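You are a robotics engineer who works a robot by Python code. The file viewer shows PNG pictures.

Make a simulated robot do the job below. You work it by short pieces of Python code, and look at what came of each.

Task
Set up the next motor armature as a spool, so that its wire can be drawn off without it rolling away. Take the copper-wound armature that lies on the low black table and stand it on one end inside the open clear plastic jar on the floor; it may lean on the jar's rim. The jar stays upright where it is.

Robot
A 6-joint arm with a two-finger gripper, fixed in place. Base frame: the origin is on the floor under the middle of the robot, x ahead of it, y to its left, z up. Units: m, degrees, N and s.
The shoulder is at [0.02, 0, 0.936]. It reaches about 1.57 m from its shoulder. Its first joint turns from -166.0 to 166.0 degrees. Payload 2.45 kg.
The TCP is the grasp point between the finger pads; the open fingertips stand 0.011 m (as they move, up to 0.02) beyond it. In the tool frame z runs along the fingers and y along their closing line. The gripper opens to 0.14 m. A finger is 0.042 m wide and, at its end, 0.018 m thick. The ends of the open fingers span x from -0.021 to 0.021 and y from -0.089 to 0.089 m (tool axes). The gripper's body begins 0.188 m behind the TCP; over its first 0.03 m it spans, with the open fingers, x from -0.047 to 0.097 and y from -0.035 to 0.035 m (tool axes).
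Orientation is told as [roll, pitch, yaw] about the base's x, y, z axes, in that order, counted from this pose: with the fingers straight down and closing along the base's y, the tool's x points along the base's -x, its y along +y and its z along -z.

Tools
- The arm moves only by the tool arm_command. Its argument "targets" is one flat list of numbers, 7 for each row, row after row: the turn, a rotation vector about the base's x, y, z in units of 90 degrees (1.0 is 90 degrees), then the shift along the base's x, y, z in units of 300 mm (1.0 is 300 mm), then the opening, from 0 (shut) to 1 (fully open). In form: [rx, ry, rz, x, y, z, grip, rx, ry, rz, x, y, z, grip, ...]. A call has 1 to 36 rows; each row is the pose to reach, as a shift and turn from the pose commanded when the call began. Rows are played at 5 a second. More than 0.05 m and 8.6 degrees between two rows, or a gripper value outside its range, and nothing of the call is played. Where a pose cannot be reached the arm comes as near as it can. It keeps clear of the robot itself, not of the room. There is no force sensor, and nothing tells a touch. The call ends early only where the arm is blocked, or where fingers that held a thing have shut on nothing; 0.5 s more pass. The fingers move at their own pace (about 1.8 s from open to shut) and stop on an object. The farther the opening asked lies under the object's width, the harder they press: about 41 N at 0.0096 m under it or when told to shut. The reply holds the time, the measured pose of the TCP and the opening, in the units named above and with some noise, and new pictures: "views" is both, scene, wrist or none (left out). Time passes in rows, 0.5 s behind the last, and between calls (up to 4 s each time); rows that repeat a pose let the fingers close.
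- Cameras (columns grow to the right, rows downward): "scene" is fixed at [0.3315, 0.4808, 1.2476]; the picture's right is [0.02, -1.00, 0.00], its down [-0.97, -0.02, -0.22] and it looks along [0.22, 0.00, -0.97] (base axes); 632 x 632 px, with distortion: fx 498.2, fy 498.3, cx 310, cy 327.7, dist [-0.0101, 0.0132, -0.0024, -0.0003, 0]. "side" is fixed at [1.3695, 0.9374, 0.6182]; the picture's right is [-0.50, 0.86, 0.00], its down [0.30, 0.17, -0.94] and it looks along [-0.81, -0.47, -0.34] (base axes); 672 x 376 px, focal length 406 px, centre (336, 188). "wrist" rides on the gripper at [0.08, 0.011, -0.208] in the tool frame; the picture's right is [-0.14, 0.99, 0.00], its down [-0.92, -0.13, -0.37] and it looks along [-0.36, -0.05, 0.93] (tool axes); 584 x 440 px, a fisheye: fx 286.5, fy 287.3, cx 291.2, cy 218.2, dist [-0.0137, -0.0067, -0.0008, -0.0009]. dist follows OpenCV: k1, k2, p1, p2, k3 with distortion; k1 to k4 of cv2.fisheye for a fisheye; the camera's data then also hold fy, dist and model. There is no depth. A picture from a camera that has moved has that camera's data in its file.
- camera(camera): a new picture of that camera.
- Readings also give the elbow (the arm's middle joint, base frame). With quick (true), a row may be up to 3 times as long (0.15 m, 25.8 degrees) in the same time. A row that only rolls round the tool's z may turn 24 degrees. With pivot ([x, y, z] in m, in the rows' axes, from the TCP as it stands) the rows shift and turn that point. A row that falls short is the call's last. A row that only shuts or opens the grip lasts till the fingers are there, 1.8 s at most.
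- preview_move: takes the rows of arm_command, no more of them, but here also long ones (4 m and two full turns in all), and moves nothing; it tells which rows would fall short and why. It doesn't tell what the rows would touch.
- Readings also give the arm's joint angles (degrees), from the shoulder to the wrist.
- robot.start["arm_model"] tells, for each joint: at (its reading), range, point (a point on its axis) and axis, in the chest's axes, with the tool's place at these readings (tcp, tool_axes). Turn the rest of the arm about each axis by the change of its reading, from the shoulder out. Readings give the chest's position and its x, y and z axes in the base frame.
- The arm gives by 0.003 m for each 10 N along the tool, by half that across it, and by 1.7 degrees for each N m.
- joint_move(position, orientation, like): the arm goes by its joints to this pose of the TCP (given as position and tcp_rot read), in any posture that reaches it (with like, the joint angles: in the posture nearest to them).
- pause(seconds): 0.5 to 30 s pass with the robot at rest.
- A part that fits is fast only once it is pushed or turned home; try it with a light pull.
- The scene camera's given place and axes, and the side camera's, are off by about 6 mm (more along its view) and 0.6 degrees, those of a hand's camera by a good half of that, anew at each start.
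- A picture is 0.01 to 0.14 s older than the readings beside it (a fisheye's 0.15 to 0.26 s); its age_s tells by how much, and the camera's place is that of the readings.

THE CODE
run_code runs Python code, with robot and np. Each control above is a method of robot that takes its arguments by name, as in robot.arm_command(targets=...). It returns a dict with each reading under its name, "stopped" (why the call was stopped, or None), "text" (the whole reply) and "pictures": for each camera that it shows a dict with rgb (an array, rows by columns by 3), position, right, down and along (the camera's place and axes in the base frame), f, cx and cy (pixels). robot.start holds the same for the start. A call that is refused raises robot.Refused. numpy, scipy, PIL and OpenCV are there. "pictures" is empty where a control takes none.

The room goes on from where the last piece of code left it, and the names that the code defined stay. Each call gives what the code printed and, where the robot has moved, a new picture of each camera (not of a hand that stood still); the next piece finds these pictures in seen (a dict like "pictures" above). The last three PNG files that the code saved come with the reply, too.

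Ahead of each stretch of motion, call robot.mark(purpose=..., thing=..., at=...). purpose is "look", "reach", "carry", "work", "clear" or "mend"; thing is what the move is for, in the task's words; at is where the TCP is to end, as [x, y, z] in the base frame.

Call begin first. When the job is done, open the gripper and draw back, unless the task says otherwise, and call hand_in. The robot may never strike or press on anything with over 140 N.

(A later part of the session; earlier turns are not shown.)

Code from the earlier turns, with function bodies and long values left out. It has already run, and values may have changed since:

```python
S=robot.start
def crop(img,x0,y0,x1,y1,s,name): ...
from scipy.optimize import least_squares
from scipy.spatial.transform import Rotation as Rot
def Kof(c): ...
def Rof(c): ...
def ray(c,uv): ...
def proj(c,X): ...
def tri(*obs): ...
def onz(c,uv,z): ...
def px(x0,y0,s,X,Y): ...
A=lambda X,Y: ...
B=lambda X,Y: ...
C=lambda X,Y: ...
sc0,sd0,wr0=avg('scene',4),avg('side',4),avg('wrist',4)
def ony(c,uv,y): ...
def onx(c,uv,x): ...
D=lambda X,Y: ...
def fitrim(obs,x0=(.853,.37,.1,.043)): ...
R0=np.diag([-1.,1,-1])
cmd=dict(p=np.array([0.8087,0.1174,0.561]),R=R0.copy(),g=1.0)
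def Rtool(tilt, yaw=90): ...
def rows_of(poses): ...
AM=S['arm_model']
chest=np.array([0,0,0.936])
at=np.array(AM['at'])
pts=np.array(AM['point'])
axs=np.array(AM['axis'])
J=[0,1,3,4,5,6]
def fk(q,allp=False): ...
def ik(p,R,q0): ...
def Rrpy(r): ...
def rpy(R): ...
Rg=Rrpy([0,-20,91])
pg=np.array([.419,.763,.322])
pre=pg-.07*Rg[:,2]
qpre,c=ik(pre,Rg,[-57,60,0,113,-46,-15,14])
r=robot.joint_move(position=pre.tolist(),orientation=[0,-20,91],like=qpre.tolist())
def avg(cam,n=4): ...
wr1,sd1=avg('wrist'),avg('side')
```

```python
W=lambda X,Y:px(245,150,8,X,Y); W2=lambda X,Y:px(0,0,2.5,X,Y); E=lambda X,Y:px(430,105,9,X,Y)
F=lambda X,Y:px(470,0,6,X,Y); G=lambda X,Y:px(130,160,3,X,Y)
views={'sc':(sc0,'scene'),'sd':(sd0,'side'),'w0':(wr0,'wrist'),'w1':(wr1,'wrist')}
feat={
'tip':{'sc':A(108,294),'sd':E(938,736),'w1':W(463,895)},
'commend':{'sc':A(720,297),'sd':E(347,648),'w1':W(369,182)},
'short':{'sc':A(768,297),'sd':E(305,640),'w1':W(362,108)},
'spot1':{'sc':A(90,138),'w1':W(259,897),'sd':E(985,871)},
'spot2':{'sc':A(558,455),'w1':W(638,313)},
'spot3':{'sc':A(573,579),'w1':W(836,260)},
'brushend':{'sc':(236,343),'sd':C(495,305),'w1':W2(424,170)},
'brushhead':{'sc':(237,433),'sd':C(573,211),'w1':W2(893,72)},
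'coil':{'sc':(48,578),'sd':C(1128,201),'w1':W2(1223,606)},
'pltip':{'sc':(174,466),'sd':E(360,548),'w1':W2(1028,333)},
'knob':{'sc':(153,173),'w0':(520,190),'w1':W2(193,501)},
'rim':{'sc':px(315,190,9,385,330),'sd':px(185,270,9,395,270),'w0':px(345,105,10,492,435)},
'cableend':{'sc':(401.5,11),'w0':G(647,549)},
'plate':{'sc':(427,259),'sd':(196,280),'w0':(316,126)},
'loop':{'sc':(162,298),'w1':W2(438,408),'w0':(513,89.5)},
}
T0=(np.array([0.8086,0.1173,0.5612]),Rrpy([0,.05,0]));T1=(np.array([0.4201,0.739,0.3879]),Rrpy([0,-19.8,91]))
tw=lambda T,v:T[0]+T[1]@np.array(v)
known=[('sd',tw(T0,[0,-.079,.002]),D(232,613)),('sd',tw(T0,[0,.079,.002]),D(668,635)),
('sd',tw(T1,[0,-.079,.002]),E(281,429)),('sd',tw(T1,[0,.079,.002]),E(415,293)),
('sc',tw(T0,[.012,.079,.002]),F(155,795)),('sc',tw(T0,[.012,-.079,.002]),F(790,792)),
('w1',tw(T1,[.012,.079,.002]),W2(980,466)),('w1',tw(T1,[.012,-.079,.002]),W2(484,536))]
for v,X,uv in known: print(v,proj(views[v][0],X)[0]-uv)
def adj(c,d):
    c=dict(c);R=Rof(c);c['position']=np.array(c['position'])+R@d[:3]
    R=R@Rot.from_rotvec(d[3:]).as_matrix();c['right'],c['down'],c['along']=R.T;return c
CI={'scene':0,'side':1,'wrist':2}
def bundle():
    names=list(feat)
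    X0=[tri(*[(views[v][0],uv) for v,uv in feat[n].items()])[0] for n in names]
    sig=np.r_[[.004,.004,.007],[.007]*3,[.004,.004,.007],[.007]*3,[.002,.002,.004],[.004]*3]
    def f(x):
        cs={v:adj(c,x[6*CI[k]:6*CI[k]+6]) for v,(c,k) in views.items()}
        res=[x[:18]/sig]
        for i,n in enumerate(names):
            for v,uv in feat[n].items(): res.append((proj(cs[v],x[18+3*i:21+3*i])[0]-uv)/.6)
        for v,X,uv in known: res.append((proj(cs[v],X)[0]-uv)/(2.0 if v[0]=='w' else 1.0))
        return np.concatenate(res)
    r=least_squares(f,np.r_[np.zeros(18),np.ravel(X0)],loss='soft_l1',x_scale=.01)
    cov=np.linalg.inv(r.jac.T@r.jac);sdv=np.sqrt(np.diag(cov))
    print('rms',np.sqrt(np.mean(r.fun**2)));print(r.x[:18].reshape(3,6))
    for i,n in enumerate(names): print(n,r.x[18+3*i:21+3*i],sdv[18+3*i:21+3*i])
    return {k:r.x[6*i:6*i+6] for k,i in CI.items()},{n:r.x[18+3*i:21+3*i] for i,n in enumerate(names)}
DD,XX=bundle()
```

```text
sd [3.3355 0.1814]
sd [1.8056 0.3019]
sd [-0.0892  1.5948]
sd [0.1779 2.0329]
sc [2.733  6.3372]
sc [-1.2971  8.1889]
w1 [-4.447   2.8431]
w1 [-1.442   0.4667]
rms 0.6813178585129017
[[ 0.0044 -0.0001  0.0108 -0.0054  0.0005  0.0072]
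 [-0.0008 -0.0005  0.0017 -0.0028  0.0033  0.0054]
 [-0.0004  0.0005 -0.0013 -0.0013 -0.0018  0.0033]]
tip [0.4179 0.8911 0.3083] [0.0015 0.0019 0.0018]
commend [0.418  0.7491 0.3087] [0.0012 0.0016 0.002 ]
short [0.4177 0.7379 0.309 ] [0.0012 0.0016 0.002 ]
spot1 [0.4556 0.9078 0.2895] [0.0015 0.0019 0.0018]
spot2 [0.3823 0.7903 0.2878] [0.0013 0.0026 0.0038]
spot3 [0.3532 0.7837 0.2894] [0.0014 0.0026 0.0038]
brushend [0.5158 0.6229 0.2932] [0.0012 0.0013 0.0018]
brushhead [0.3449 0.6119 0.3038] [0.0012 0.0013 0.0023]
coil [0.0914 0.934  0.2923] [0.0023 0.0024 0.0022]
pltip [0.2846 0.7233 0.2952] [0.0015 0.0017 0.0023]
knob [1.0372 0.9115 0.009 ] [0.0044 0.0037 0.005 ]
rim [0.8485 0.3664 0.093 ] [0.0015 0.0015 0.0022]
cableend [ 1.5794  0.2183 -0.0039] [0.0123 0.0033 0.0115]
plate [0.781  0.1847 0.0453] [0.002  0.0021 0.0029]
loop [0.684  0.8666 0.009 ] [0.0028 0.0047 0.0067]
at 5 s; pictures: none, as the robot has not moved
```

```python
from scipy.spatial.transform import Slerp
def play(poses,views='none'):
    r=robot.arm_command(targets=rows_of(poses))
    cmd.update(p=np.array(poses[-1][0]),R=np.array(poses[-1][1]),g=poses[-1][2])
    print(r['text']);return r
def line(p,R,g,n,gn=None):
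    sl=Slerp([0,1],Rot.from_matrix([cmd['R'],R]));out=[]
    for i in range(1,n+1):
        t=i/n;s=t*t*(3-2*t);gs=min(1,i/(gn or n))
        out.append((cmd['p']+(np.array(p)-cmd['p'])*s,sl(s).as_matrix(),cmd['g']+(g-cmd['g'])*gs))
    return out
pg=np.array([.4175,.756,.315])
robot.mark(purpose='reach',thing='copper-wound armature',at=pg.tolist())
r=play(line(pg-.011*Rg[:,2],Rg,.34,8,5))
wr2,sd2=avg('wrist'),avg('side')
crop(wr2['rgb'],220,150,380,330,6,'a.png')
crop(sd2['rgb'],430,115,550,215,9,'b.png')
```

```text
time: 7.1
position: [0.4174, 0.7516, 0.3248]
tcp_rot: [0.1, -19.9, 91.1]
finger_gap: 0.0477
joint angles: [-58.1, 66.6, 0.0, 108.4, -42.9, -16.0, 10.4]
elbow: [0.3728, 0.5611, 1.1707]
joints allow a turn about the tool's z of: [160.0, -180.0]
chest position: [0.0003, 0.0003, 0.9357]
chest axes: [[1.0, -0.0002, -0.0001], [0.0002, 1.0, -0.0002], [0.0001, 0.0002, 1.0]]
at 7 s; pictures: scene, wrist, side, a.png, b.png
```

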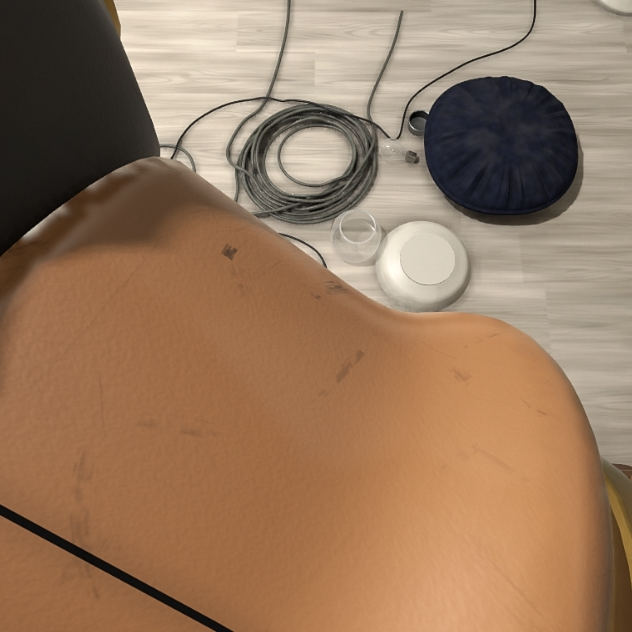

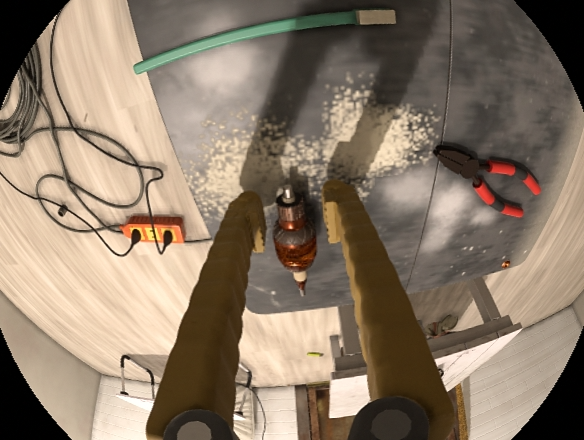

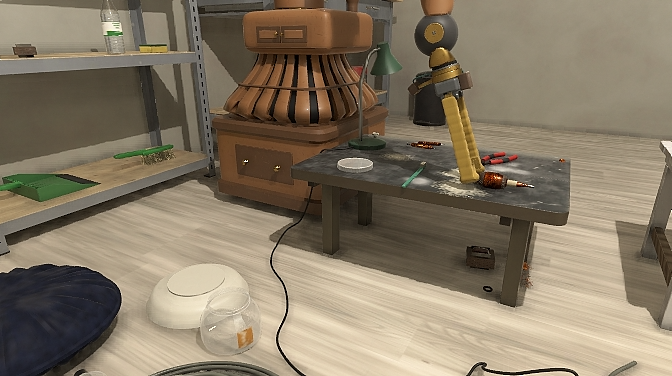

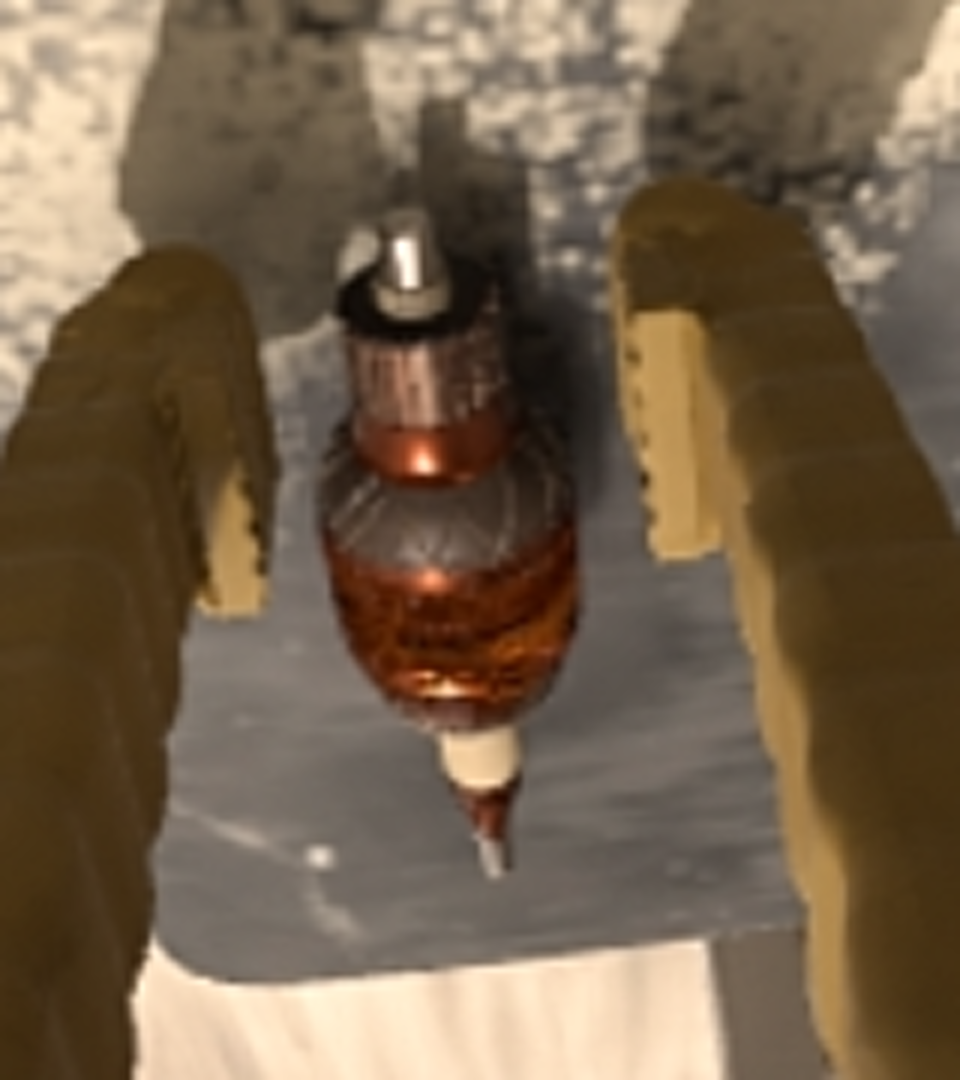

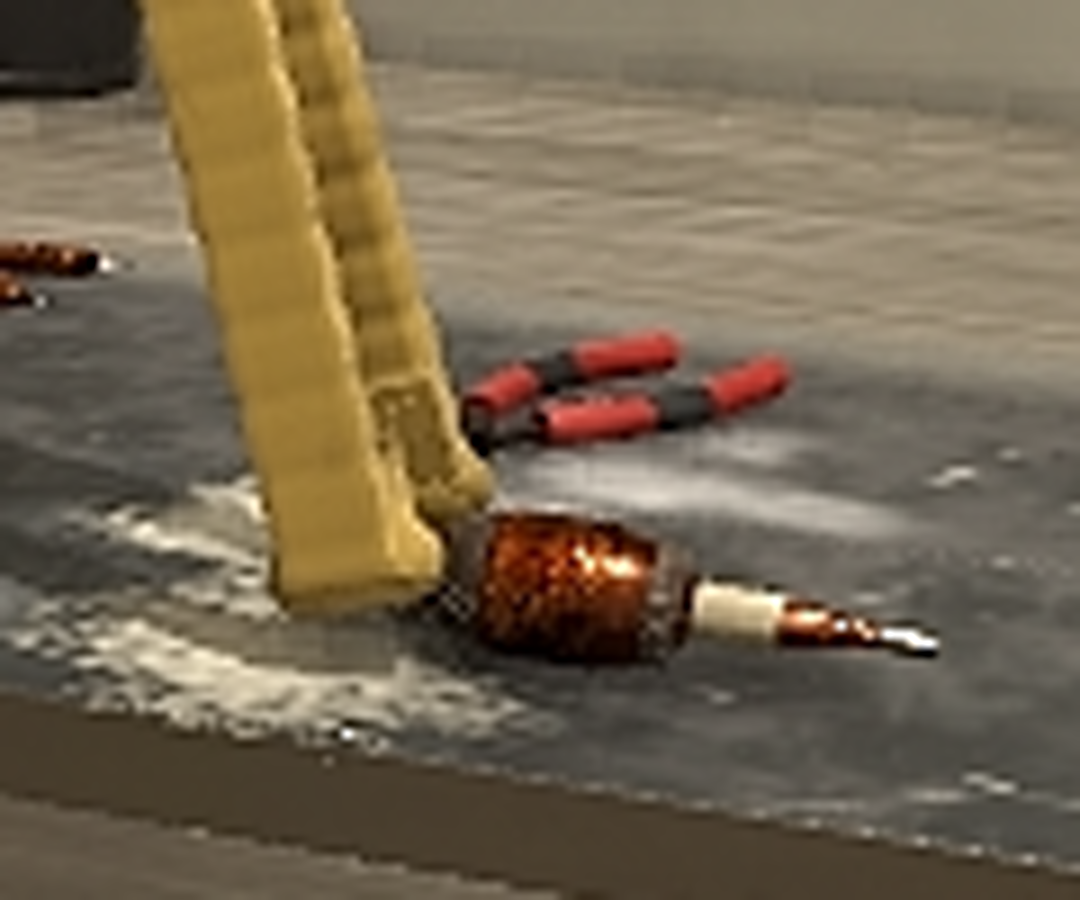

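```python
V=lambda X,Y:px(220,150,6,X,Y);E2=lambda X,Y:px(430,115,9,X,Y)
views['w2']=(wr2,'wrist')
feat['tip']['w2']=V(498,876);feat['commend']['w2']=V(415,297);feat['short']['w2']=V(405,222);feat['spot1']['w2']=V(320,856)
feat['brushhead']['w2']=(376.5,17);feat['brushend']['w2']=(134,69.5);feat['coil']['w2']=(505.5,264);feat['pltip']['w2']=(434.5,150);feat['knob']['w2']=(62,210.5)
T2=(np.array([0.4174,0.7516,0.3248]),Rrpy([.1,-19.9,91.1]))
known+=[('sd',tw(T2,[-.012,-.033,.0105]),E2(405,556)),('sd',tw(T2,[-.012,.033,.0105]),E2(457,482)),('w2',tw(T2,[.012,.033,.0105]),V(682,243)),('w2',tw(T2,[.012,-.033,.0105]),V(183,310))]
DD,XX=bundle()
for v,X,uv in known: print(v,proj(adj(views[v][0],DD[views[v][1]]),X)[0]-uv)
```

```text
rms 0.9339367537481691
[[ 0.0031 -0.0018  0.0121 -0.0066  0.0023  0.009 ]
 [-0.0024 -0.001   0.0025 -0.0035  0.0042  0.0066]
 [-0.0003  0.0004 -0.0006 -0.0004 -0.0033  0.0031]]
tip [0.4195 0.8905 0.3087] [0.0014 0.0015 0.0016]
commend [0.4194 0.7487 0.3085] [0.001  0.0013 0.0017]
short [0.4192 0.7372 0.3079] [0.001  0.0012 0.0016]
spot1 [0.4575 0.9071 0.2893] [0.0014 0.0015 0.0014]
spot2 [0.383  0.7892 0.2888] [0.0012 0.0025 0.0038]
spot3 [0.3541 0.7827 0.2904] [0.0013 0.0026 0.004 ]
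brushend [0.5165 0.6221 0.2933] [0.0012 0.001  0.0019]
brushhead [0.3457 0.6121 0.3031] [0.0011 0.001  0.0021]
coil [0.0935 0.9343 0.2917] [0.002  0.002  0.0019]
pltip [0.2859 0.7236 0.2942] [0.0014 0.0015 0.0023]
knob [1.0355 0.9073 0.0123] [0.0042 0.0035 0.005 ]
rim [0.8482 0.3651 0.0928] [0.0014 0.0015 0.002 ]
cableend [1.573  0.2163 0.0001] [0.0122 0.0032 0.0115]
plate [0.7806 0.1835 0.045 ] [0.0019 0.002  0.0027]
loop [0.6844 0.8653 0.0088] [0.0026 0.0047 0.0062]
sd [ 0.541  -0.0653]
sd [-0.54   -0.1729]
sd [-0.6819 -0.276 ]
sd [-0.6818 -0.0032]
sc [ 1.0834 -0.8669]
sc [-1.2664  0.1551]
w1 [-3.5111  2.0101]
w1 [0.0894 0.1822]
sd [-0.5208  0.5672]
sd [-0.7521  1.0081]
w2 [-1.7235  0.1899]
w2 [0.6025 0.2028]
at 7 s; pictures: none, as the robot has not moved
```

```python
pg=np.array([.419,.7562,.315])
robot.mark(purpose='reach',thing='copper-wound armature',at=pg.tolist())
ps=line(pg,Rg,.26,3)+[(pg,Rg,g) for g in (.19,.13,.0,.0)]
r=play(ps)
wr3,sd3=avg('wrist'),avg('side')
crop(wr3['rgb'],220,150,380,330,6,'a.png')
crop(sd3['rgb'],430,115,550,215,9,'b.png')
```

```text
time: 10.2
position: [0.4185, 0.7567, 0.3139]
tcp_rot: [-0.2, -19.5, 91.2]
finger_gap: 0.0216
joint angles: [-58.4, 67.5, 0.0, 107.3, -42.0, -15.4, 9.7]
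elbow: [0.3691, 0.5662, 1.1578]
joints allow a turn about the tool's z of: [160.0, -180.0]
chest position: [0.0003, 0.0003, 0.9357]
chest axes: [[1.0, -0.0002, -0.0001], [0.0002, 1.0, -0.0002], [0.0001, 0.0002, 1.0]]
at 10 s; pictures: scene, wrist, side, a.png, b.png
```

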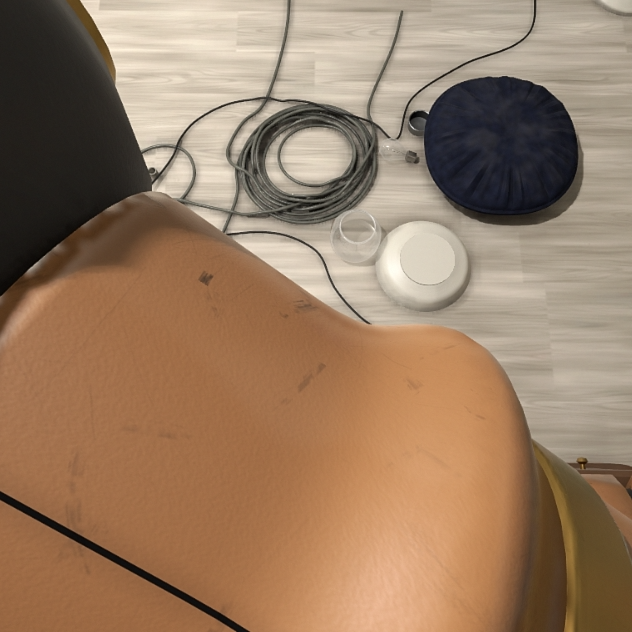

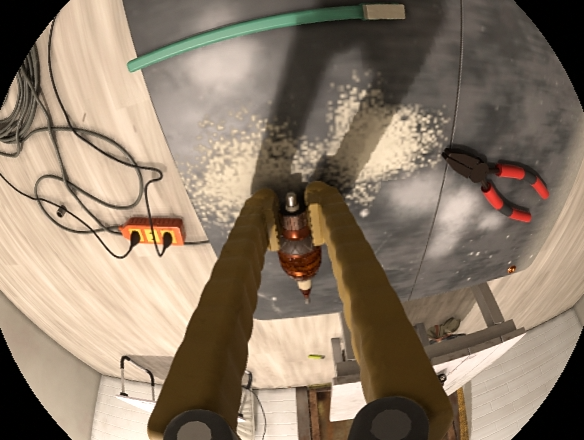

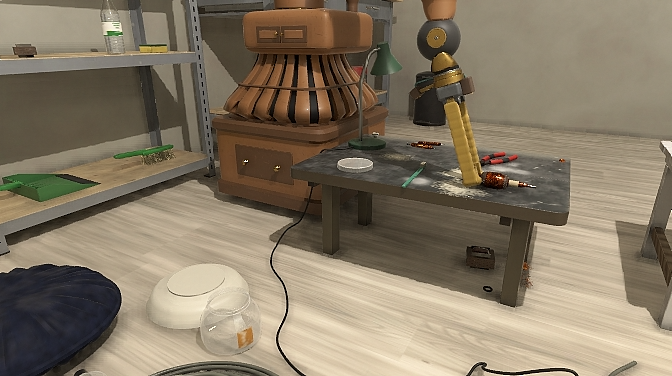

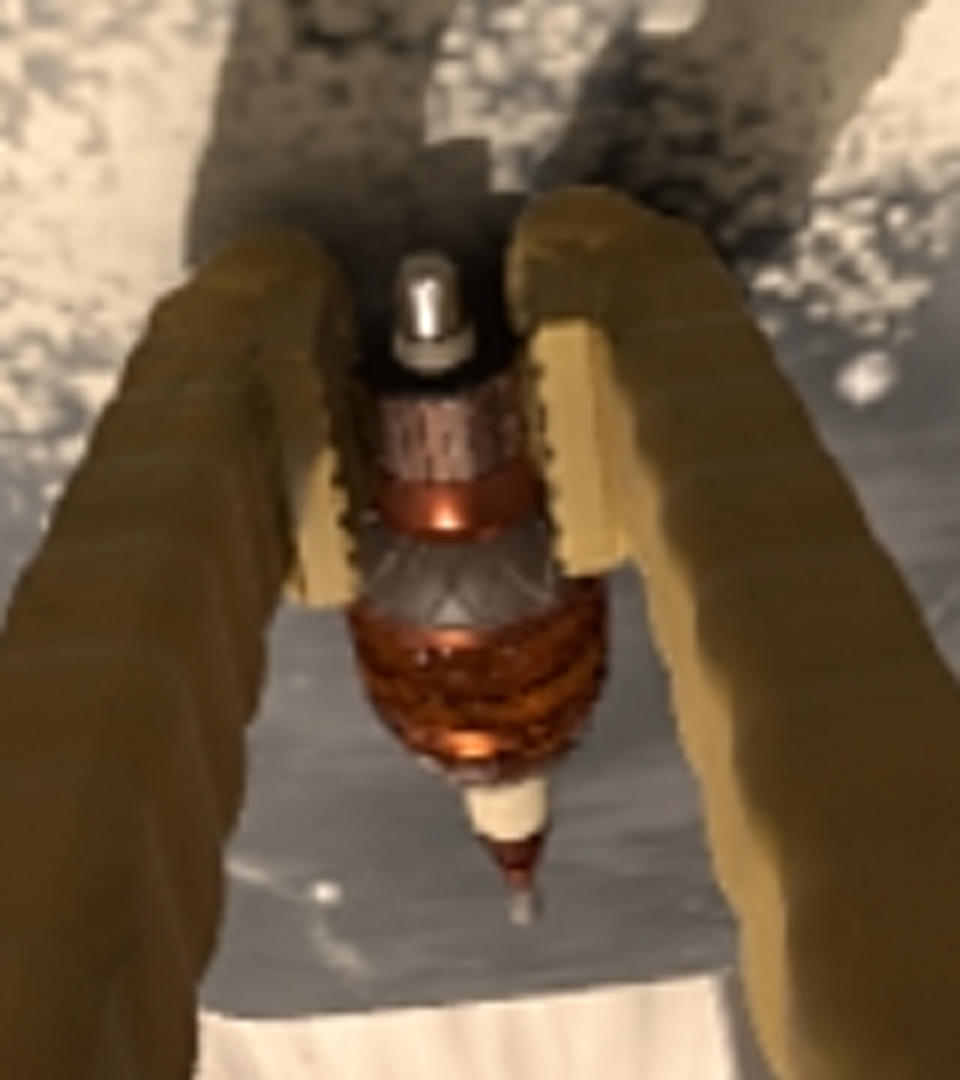

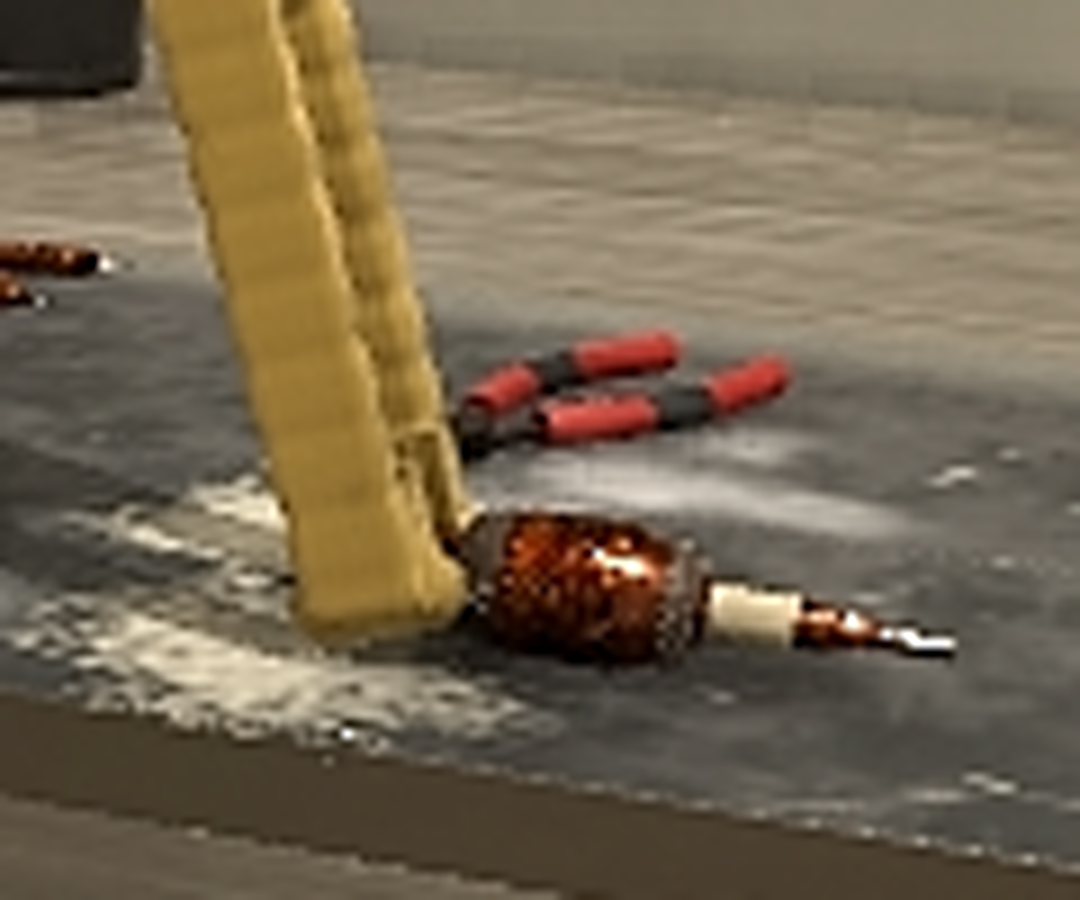

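```python
robot.mark(purpose='carry',thing='copper-wound armature',at=[.848,.345,.137])
r=play(line(pg+[.01,0,.07],Rg,0,6))
wr4,sd4=avg('wrist'),avg('side')
crop(wr4['rgb'],220,150,380,330,6,'a.png')
crop(sd4['rgb'],430,105,550,205,9,'b.png')
```

```text
time: 12.1
position: [0.4294, 0.7552, 0.3834]
tcp_rot: [0.2, -20.1, 91.0]
finger_gap: 0.0216
joint angles: [-57.4, 61.9, 0.0, 109.9, -52.2, -14.1, 19.4]
elbow: [0.3655, 0.5412, 1.2227]
joints allow a turn about the tool's z of: [150.0, -190.0]
chest position: [0.0003, 0.0003, 0.9357]
chest axes: [[1.0, -0.0002, -0.0001], [0.0002, 1.0, -0.0002], [0.0001, 0.0002, 1.0]]
at 12 s; pictures: scene, wrist, side, a.png, b.png
```

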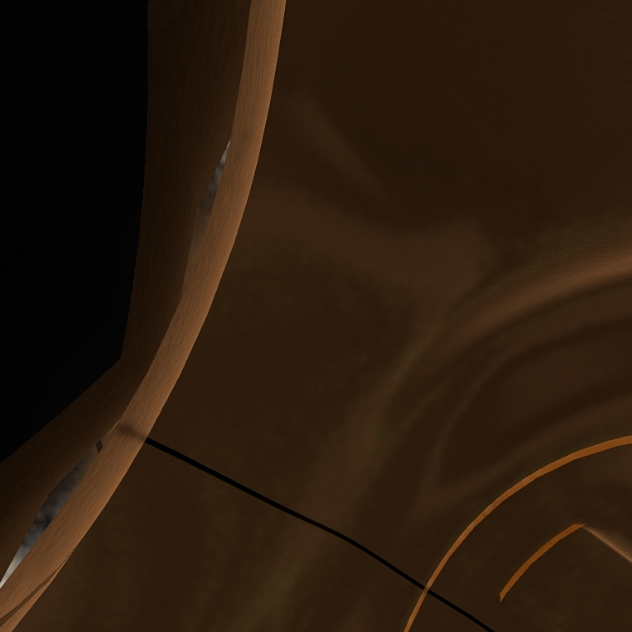

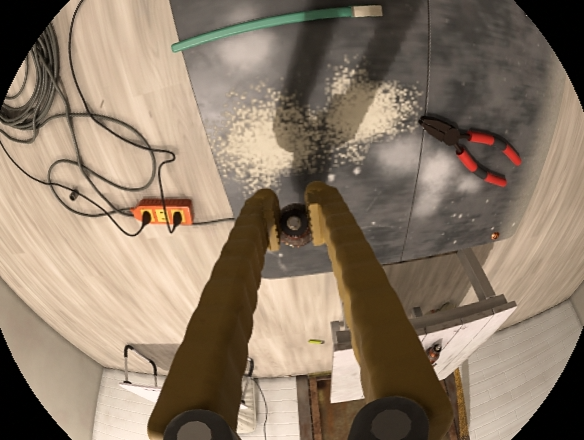

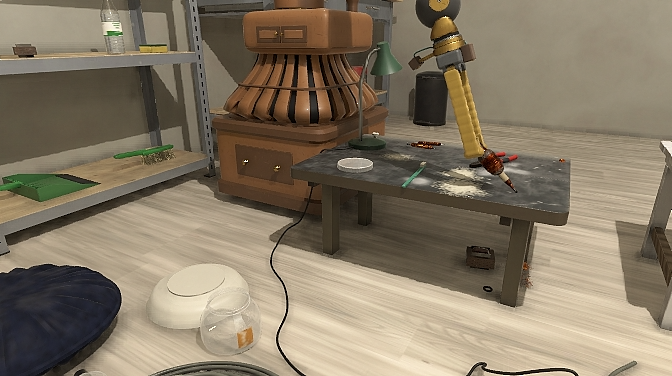

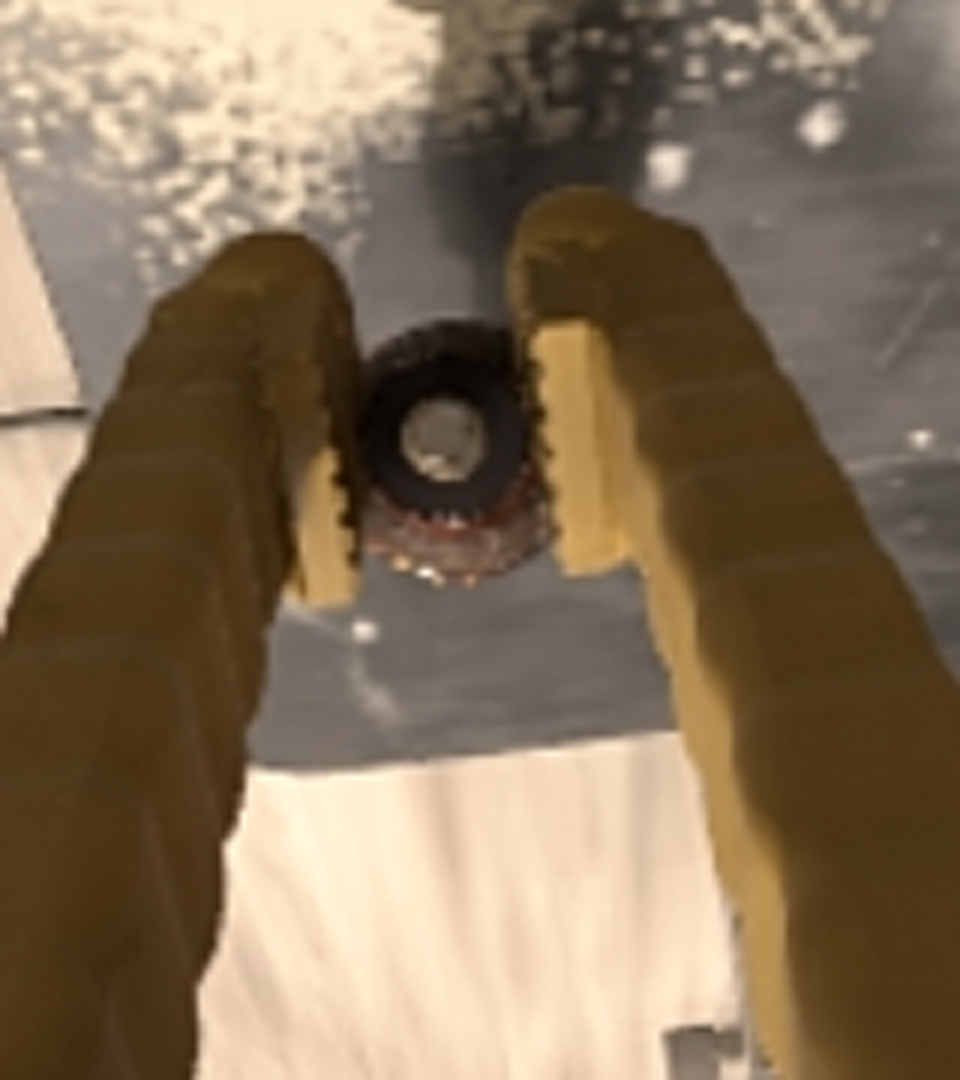

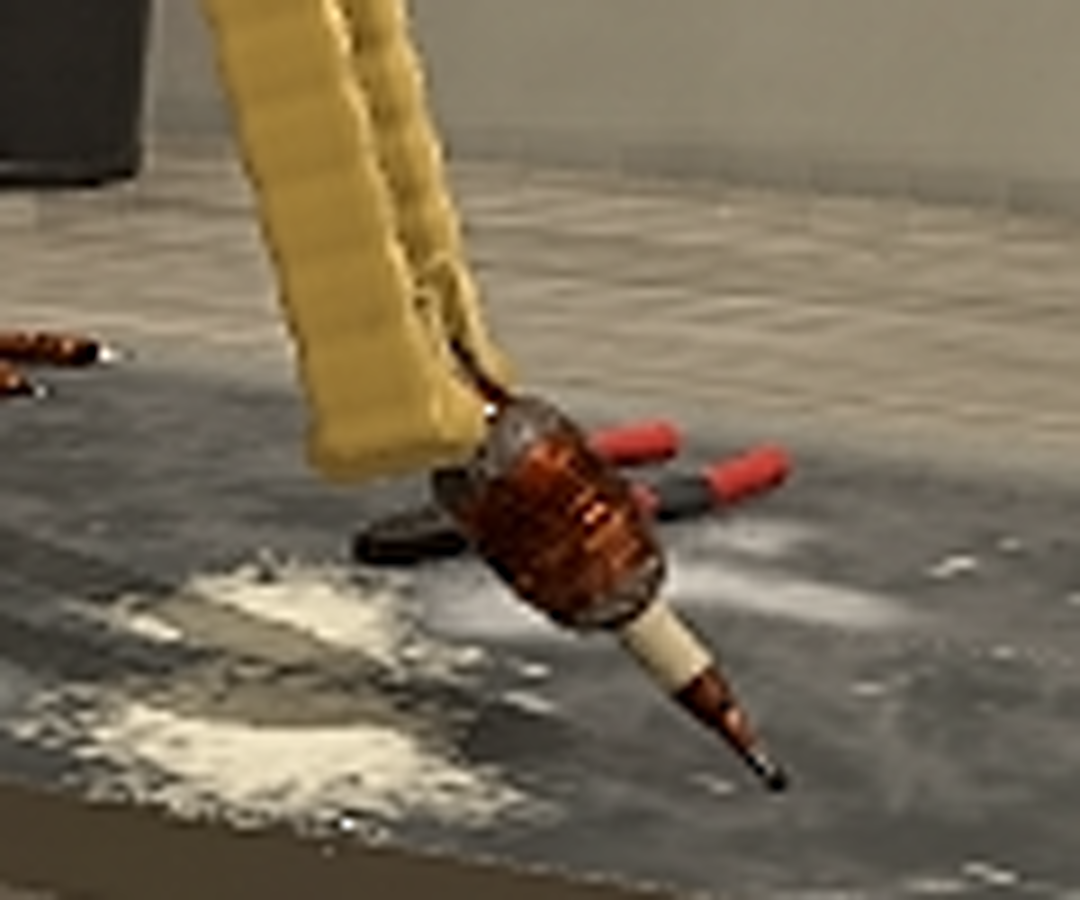

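```python
sdc=adj(sd0,DD['side']);scc=adj(sc0,DD['scene'])
def onplane(c,uv,p,n):
    o,d=ray(c,uv);return o+d*((p-o)@n)/(d@n)
T3=(np.array([0.4185,0.7567,0.3139]),Rrpy([-.2,-19.5,91.2]));T4=(np.array([0.4294,0.7552,0.3834]),Rrpy([.2,-20.1,91]))
tl=lambda T,X:T[1].T@(X-T[0])
res=[]
for T,pp in [(T3,[E2(955,645),E2(800,620),E2(708,608),E2(585,588)]),(T4,[E(782,787),E(694,680),E(640,618),E(560,518)])]:
    X=np.array([onplane(sdc,u,T[0],T[1][:,1]) for u in pp]);print(X)
    Xt=np.array([tl(T,x) for x in X]);d=Xt[0]-Xt[3];d/=np.linalg.norm(d)
    print('tool',Xt[0],d,'comm end',Xt[0]-.142*d,'comm start',Xt[0]-.117*d);res.append((Xt[0],d))
(a,da),(b,db)=res
z=lambda v:v[0]+1j*v[2]
w=z(db)/z(da);piv=(z(b)-w*z(a))/(1-w);print(np.degrees(np.angle(w)),piv,abs(piv-z(a)))
print(tl(T3,onplane(adj(wr3,DD['wrist']),V(435,345),T3[0],np.array([0,0,1.]))), tl(T3,onz(adj(wr3,DD['wrist']),V(435,345),.3085)))
```

```text
[[0.4158 0.894  0.308 ]
 [0.4165 0.8585 0.3085]
 [0.4169 0.837  0.3082]
 [0.4175 0.8074 0.3087]]
tool [-0.1274 -0.      0.0514] [-0.9398 -0.      0.3418] comm end [0.006  0.     0.0029] comm start [-0.0175  0.      0.0114]
[[0.4272 0.8581 0.2914]
 [0.4277 0.8343 0.3158]
 [0.428  0.8197 0.3299]
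 [0.4285 0.7978 0.353 ]]
tool [-0.065  -0.      0.1218] [-0.4114  0.      0.9114] comm end [-0.0066 -0.     -0.0076] comm start [-0.0169 -0.      0.0152]
-45.720887059224964 (-0.012781259021314214+0.012634001272685968j) 0.12102503309021657
[ 0.0077 -0.0002 -0.0027] [ 0.0054 -0.0006  0.0038]
at 12 s; pictures: none, as the robot has not moved
```

```python
tip_t=np.array([-.065,0,.1218]);piv_t=np.array([-.0128,0,.0126]);Lp=.121
qa,_=ik(cmd['p'],cmd['R'],[-57.4,61.9,0,109.9,-52,-14,19]);print(qa)
tip0=tw((cmd['p'],cmd['R']),tip_t);print(tip0)
Re=Rrpy([0,20,91]);pive=tip0+[0,-.009,Lp]
qb,_=ik(pive-Re@piv_t,Re,[-65,62,0,85,-20,50,-20]);print(qb)
def solve_pose(q4,q5,tipw,q0):
    def f(v):
        q=np.array([v[0],v[1],0,v[2],q4,q5,v[3]]);p,R=fk(q)
        return np.r_[(p+R@tip_t-tipw)*3,R[:,1]@np.array([np.cos(np.radians(91)),np.sin(np.radians(91)),0])]
    v=least_squares(f,np.array(q0)[[0,1,3,6]]).x
    return np.array([v[0],v[1],0,v[2],q4,q5,v[3]])
q5s=[-12.3,-8,-1.7,5.5,13,21,29,36.5,43,48,qb[5]-1.5,qb[5]-2.5]
ps=[];q=qa;prev=(cmd['p'],cmd['R'])
for q5 in q5s:
    s=(q5-qa[5])/(qb[5]-qa[5])
    q4=qa[4]+(qb[4]-qa[4])*s
    q=solve_pose(q4,q5,tip0+[0,0,.004*s],q);p,R=fk(q);R=Rot.from_matrix(R).as_matrix()
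    d=R@(tip_t-piv_t)/Lp
    print(q.round(1),p,rpy(R).round(1),d.round(2),round(np.linalg.norm(p-prev[0]),3),round(np.degrees(Rot.from_matrix(R@prev[1].T).magnitude()),1))
    prev=(p,R);ps.append((p,R,0))
```

```text
[-57.5676  61.9372   0.     109.872  -51.7644 -13.8896  19.1261]
[0.4272 0.8589 0.2928]
[-66.9208  68.7492   0.      74.9143  -9.7869  55.1117 -17.1422]
[-58.2  61.7   0.  109.7 -50.8 -12.3  18.6] [0.4277 0.7579 0.3869] [ -0.8 -19.   91.3] [-0.    0.7  -0.71] 0.003 1.3
[-59.9  61.1   0.  108.9 -48.2  -8.   17.2] [0.4241 0.7625 0.3919] [ -2.9 -16.1  91.8] [ 0.02  0.67 -0.75] 0.008 3.5
[-62.2  60.6   0.  107.5 -44.3  -1.7  15.1] [0.4189 0.7697 0.3985] [ -5.5 -12.   92.1] [ 0.06  0.61 -0.79] 0.011 4.8
[-64.5  60.4   0.  105.2 -40.    5.5  12.5] [0.4134 0.7784 0.4052] [-7.8 -7.4 92. ] [ 0.1   0.55 -0.83] 0.012 5.2
[-66.5  60.6   0.  102.2 -35.4  13.    9.5] [0.4088 0.7878 0.4113] [-9.5 -2.7 91.5] [ 0.14  0.48 -0.87] 0.012 5.1
[-68.   61.3   0.   98.4 -30.5  21.    5.8] [0.4057 0.7983 0.417 ] [-10.5   2.2  90.6] [ 0.16  0.4  -0.9 ] 0.012 5.1
[-68.8  62.4   0.   93.8 -25.7  29.    1.6] [0.4051 0.809  0.422 ] [-10.3   6.9  89.7] [ 0.16  0.32 -0.93] 0.012 4.8
[-69.   63.7   0.   89.  -21.1  36.5  -3.1] [0.4074 0.8188 0.4263] [-9.1 11.2 89.2] [ 0.15  0.25 -0.96] 0.011 4.5
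[-68.7  65.1   0.   84.5 -17.2  43.   -7.6] [0.4121 0.8269 0.4295] [-6.9 14.7 89.2] [ 0.11  0.19 -0.98] 0.01 4.1
[-68.1  66.4   0.   80.8 -14.1  48.  -11.4] [0.4174 0.8326 0.4315] [-4.5 17.1 89.7] [ 0.07  0.15 -0.99] 0.008 3.4
[-67.1  68.    0.   76.5 -10.7  53.6 -16. ] [0.4253 0.8383 0.4332] [-1.  19.5 90.7] [ 0.01  0.11 -0.99] 0.01 4.1
[-67.3  67.7   0.   77.3 -11.3  52.6 -15.1] [0.4237 0.8373 0.4329] [-1.7 19.1 90.4] [ 0.03  0.11 -0.99] 0.002 0.8
at 12 s; pictures: none, as the robot has not moved
```

```python
q5s=[-12.3,-8,-1.7,5.5,13,21,29,36,42,46.5,49.5,51,51.3]
lift=[0,0,0,.0005,.001,.001,.002,.004,.009,.017,.026,.033,.035]
ps=[];q=qa;prev=(cmd['p'],cmd['R'])
for q5,dz in zip(q5s,lift):
    s=(q5-qa[5])/(q5s[-1]-qa[5])
    q4=-10+(qa[4]+10)*(1-s)**2.2
    q=solve_pose(q4,q5,tip0+[0,0,dz],q);p,R=fk(q);R=Rot.from_matrix(R).as_matrix()
    d=R@(tip_t-piv_t)/Lp
    print(q.round(1),p,rpy(R).round(1),d.round(2),round(np.linalg.norm(p-prev[0]),3),round(np.degrees(Rot.from_matrix(R@prev[1].T).magnitude()),1))
    prev=(p,R);ps.append((p,R,0))
pv=robot.preview_move(targets=rows_of(ps));print(pv)
```

```text
[-58.3  61.7   0.  109.8 -49.6 -12.3  17.4] [0.4274 0.7578 0.3868] [ -1.  -19.   91.3] [ 0.    0.7  -0.71] 0.003 1.4
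[-60.1  61.1   0.  109.1 -43.9  -8.   13. ] [0.4233 0.7625 0.3915] [ -3.4 -16.1  91.9] [ 0.03  0.67 -0.75] 0.008 3.6
[-62.3  60.6   0.  107.5 -36.5  -1.7   7.3] [0.4186 0.7697 0.3978] [ -5.7 -12.   92.2] [ 0.07  0.61 -0.79] 0.011 4.7
[-64.1  60.5   0.  104.9 -29.2   5.5   1.5] [0.4151 0.7783 0.4047] [-7.  -7.5 91.9] [ 0.09  0.55 -0.83] 0.012 4.7
[-65.2  60.7   0.  101.5 -23.   13.   -3.8] [0.4139 0.7874 0.4111] [-7.1 -3.  91.4] [ 0.1   0.48 -0.87] 0.011 4.5
[-65.9  61.4   0.   97.3 -17.7  21.   -8.5] [0.4149 0.797  0.4166] [-6.2  1.5 90.8] [ 0.09  0.41 -0.91] 0.011 4.6
[-66.1  62.4   0.   92.7 -13.9  29.  -12.2] [0.4177 0.8066 0.4222] [-4.7  5.9 90.5] [ 0.07  0.34 -0.94] 0.011 4.6
[-66.2  63.5   0.   88.5 -11.7  36.  -14.5] [0.4207 0.815  0.4275] [-3.2  9.6 90.5] [ 0.05  0.28 -0.96] 0.01 4.0
[-66.3  64.4   0.   84.8 -10.6  42.  -15.9] [0.4232 0.8223 0.4348] [-2.1 12.7 90.5] [ 0.03  0.22 -0.97] 0.011 3.3
[-66.5  64.9   0.   82.2 -10.1  46.5 -16.5] [0.4247 0.8277 0.4442] [-1.4 15.  90.6] [ 0.02  0.18 -0.98] 0.011 2.4
[-66.6  65.1   0.   80.6 -10.   49.5 -16.7] [0.4254 0.8312 0.454 ] [-1.  16.5 90.7] [ 0.01  0.16 -0.99] 0.01 1.5
[-66.7  64.9   0.   80.  -10.   51.  -16.8] [0.4256 0.8329 0.4614] [-0.9 17.2 90.7] [ 0.01  0.14 -0.99] 0.008 0.7
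[-66.7  64.9   0.   79.9 -10.   51.3 -16.8] [0.4257 0.8332 0.4634] [-0.9 17.4 90.7] [ 0.01  0.14 -0.99] 0.002 0.1
{'stopped': None, 'text': 'every row is in reach', 'every row is in reach': '', 'pictures': {}}
at 12 s; pictures: scene, wrist, side
```

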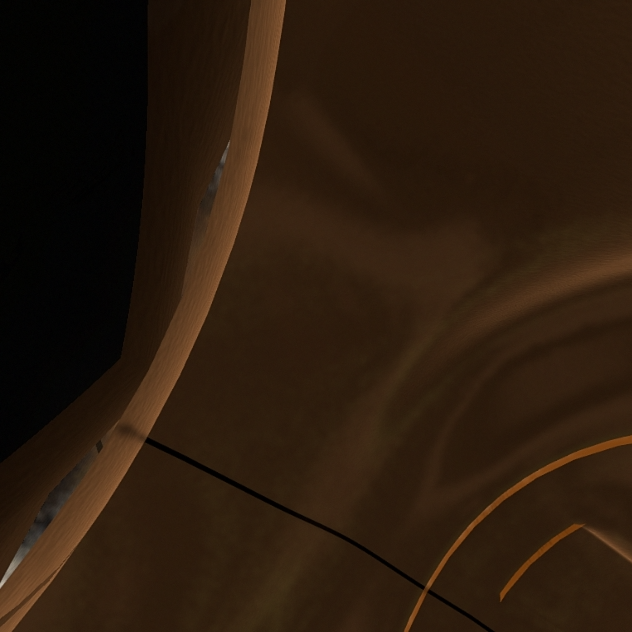

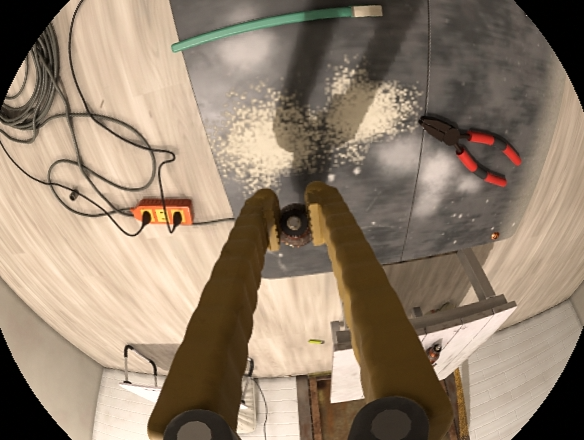

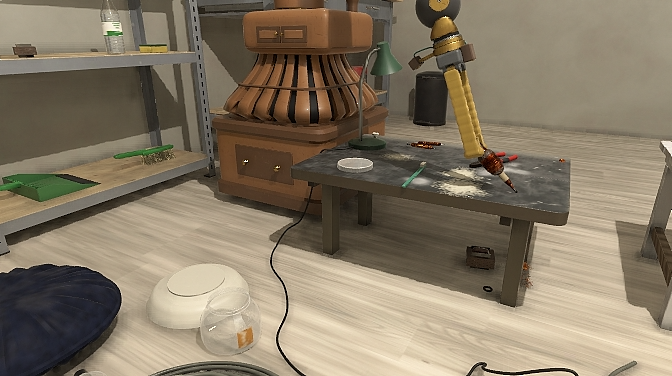

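```python
robot.mark(purpose='carry',thing='copper-wound armature',at=[.848,.335,.137])
r=play(ps)
T5=(np.array(r['position']),Rrpy(r['tcp_rot']))
wr5,sd5=avg('wrist'),avg('side')
crop(wr5['rgb'],220,150,380,330,6,'a.png')
crop(sd5['rgb'],460,90,570,205,9,'b.png')
```

```text
time: 15.0
position: [0.4251, 0.8333, 0.4627]
tcp_rot: [-0.6, 17.2, 91.1]
finger_gap: 0.0216
joint angles: [-66.7, 64.9, 0.0, 79.9, -9.8, 51.2, -17.3]
elbow: [0.2783, 0.6, 1.1912]
joints allow a turn about the tool's z of: [190.0, -150.0]
chest position: [0.0003, 0.0003, 0.9357]
chest axes: [[1.0, -0.0002, -0.0001], [0.0002, 1.0, -0.0002], [0.0001, 0.0002, 1.0]]
at 15 s; pictures: scene, wrist, side, a.png, b.png
```

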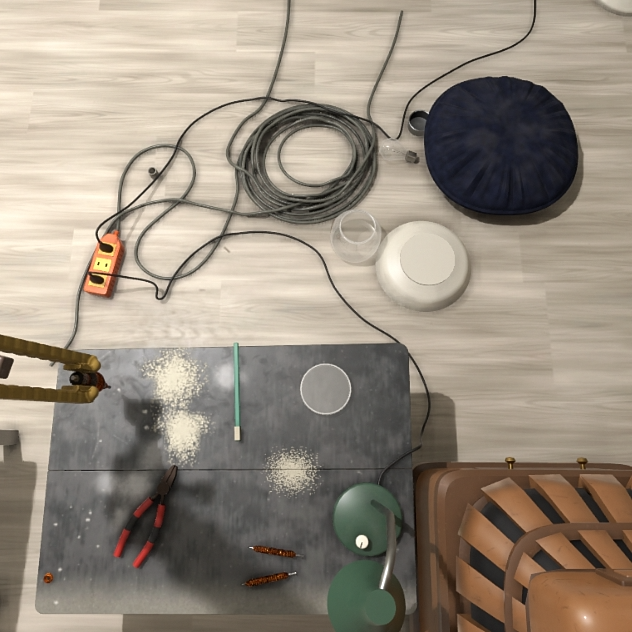

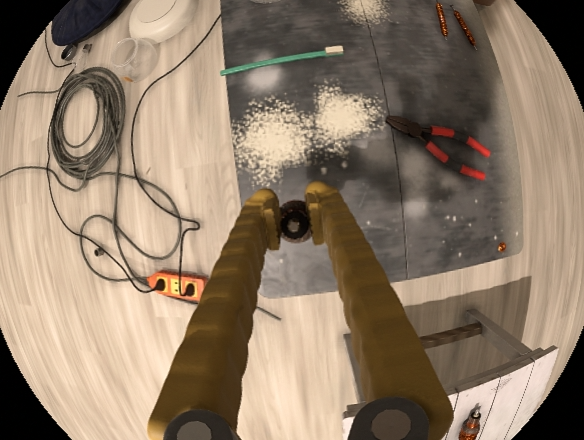

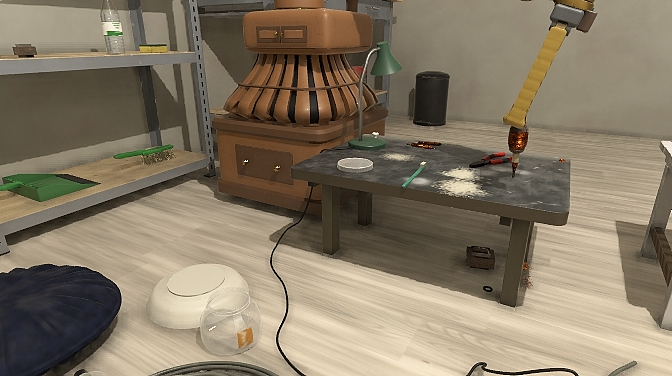

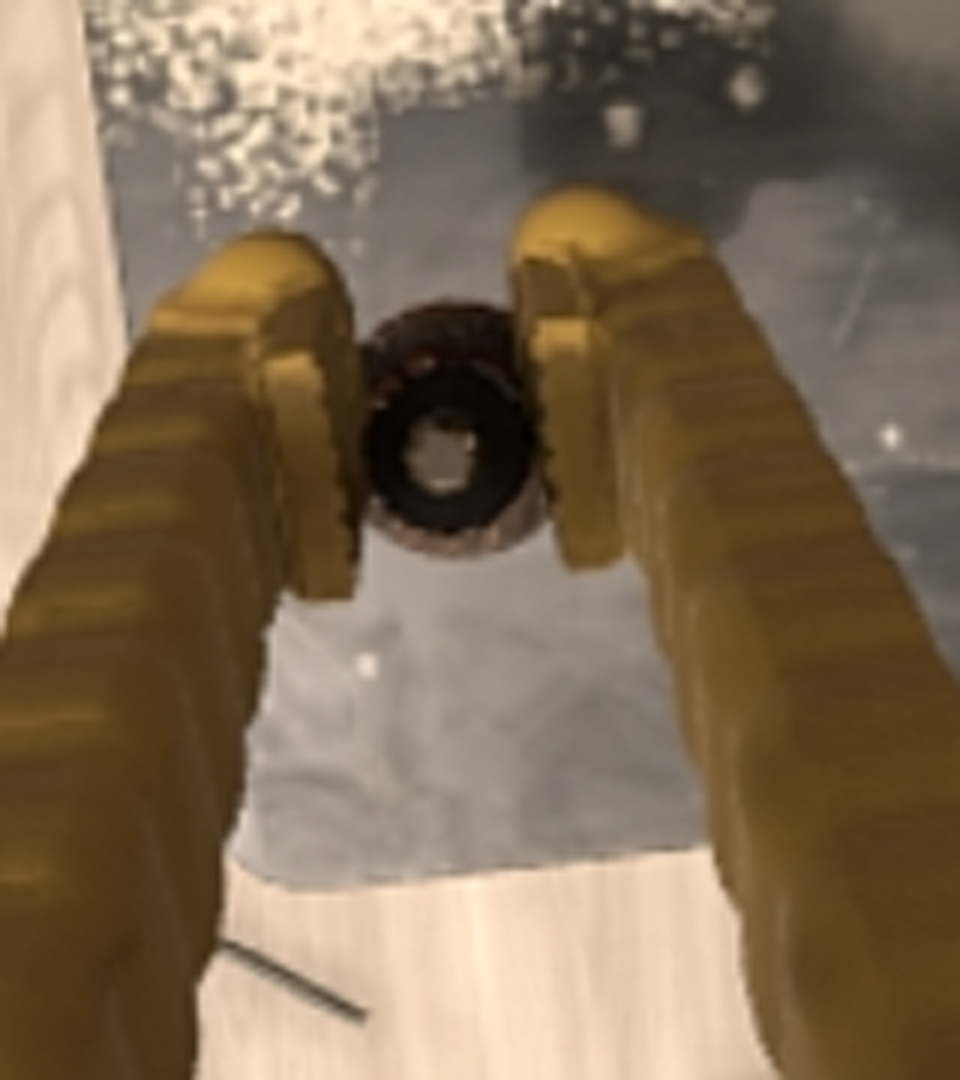

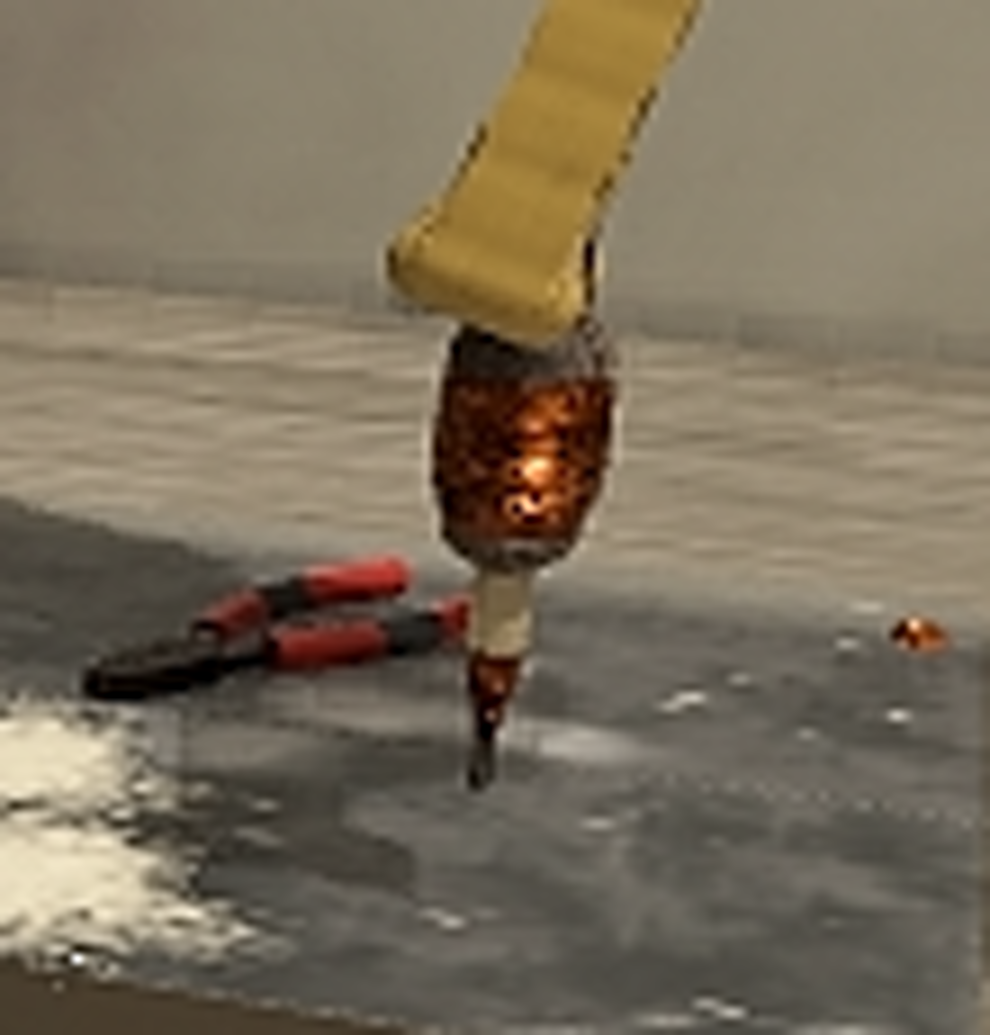

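```python
H=lambda X,Y:px(460,90,9,X,Y)
X=np.array([onplane(sdc,u,T5[0],T5[1][:,1]) for u in [H(479,790),H(496,655),H(505,572),H(522,450)]]);print(X)
Xt=np.array([tl(T5,x) for x in X]);d=Xt[0]-Xt[3];d/=np.linalg.norm(d);print(Xt[0],d,np.linalg.norm(Xt[0]-piv_t),Xt[0]-.121*d)
tip_t=Xt[0]
jar=np.array([.8485,.366,.094])
Rc=Rrpy([0,17.4,91])
pend=np.array([jar[0],jar[1]+.004,.125])-Rc@tip_t;print(pend)
def bez(P,n):
    P=np.array(P);t=np.linspace(0,1,400)[:,None]
    c=(1-t)**3*P[0]+3*t*(1-t)**2*P[1]+3*t*t*(1-t)*P[2]+t**3*P[3]
    L=np.r_[0,np.cumsum(np.linalg.norm(np.diff(c,axis=0),axis=1))]
    u=np.arange(1,n+1)/n;s=u*u*(3-2*u)
    return np.array([np.interp(s*L[-1],L,c[:,k]) for k in range(3)]).T,s
pp,ss=bez([cmd['p'],cmd['p']+[.2,-.16,.025],pend+[-.06,.08,.15],pend],24)
sl=Slerp([0,1],Rot.from_matrix([cmd['R'],Rc]))
ps=[(p,sl(s).as_matrix(),0) for p,s in zip(pp,ss)]
print(np.linalg.norm(np.diff(pp,axis=0),axis=1).max());print(np.array([p+R@tip_t for p,R,g in ps])[::2])
print(robot.preview_move(targets=rows_of(ps))['text'])
q,_=ik(pend,Rc,[-30,80,0,70,-30,40,-30]);print(q,fk(q,True)[2])
```

```text
[[0.4262 0.8459 0.3239]
 [0.4259 0.845  0.3586]
 [0.4257 0.8441 0.3795]
 [0.4254 0.8437 0.4097]]
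[-0.053   0.      0.1289] [-0.3193  0.      0.9476] 0.12308136397340391 [-0.0144 -0.      0.0143]
[0.8487 0.358  0.2639]
0.04338514547544881
[[0.4302 0.8432 0.3249]
 [0.4504 0.8265 0.327 ]
 [0.4866 0.7949 0.3291]
 [0.5338 0.7504 0.3284]
 [0.5873 0.6955 0.3222]
 [0.643  0.6338 0.3088]
 [0.697  0.5696 0.2872]
 [0.7459 0.5079 0.2576]
 [0.787  0.4537 0.2216]
 [0.818  0.4117 0.183 ]
 [0.8379 0.3844 0.1489]
 [0.8473 0.3716 0.1279]]
every row is in reach
[-28.7436  75.9168   0.      81.8394 -28.3607  33.8477 -36.985 ] [[0.0199 0.     0.7191]
 [0.0199 0.     0.9363]
 [0.1985 0.0979 0.9874]
 [0.6254 0.3321 1.0601]
 [0.7229 0.3856 0.9154]
 [0.8471 0.4536 0.5692]
 [0.8474 0.4327 0.5025]]
at 15 s; pictures: scene, wrist, side
```

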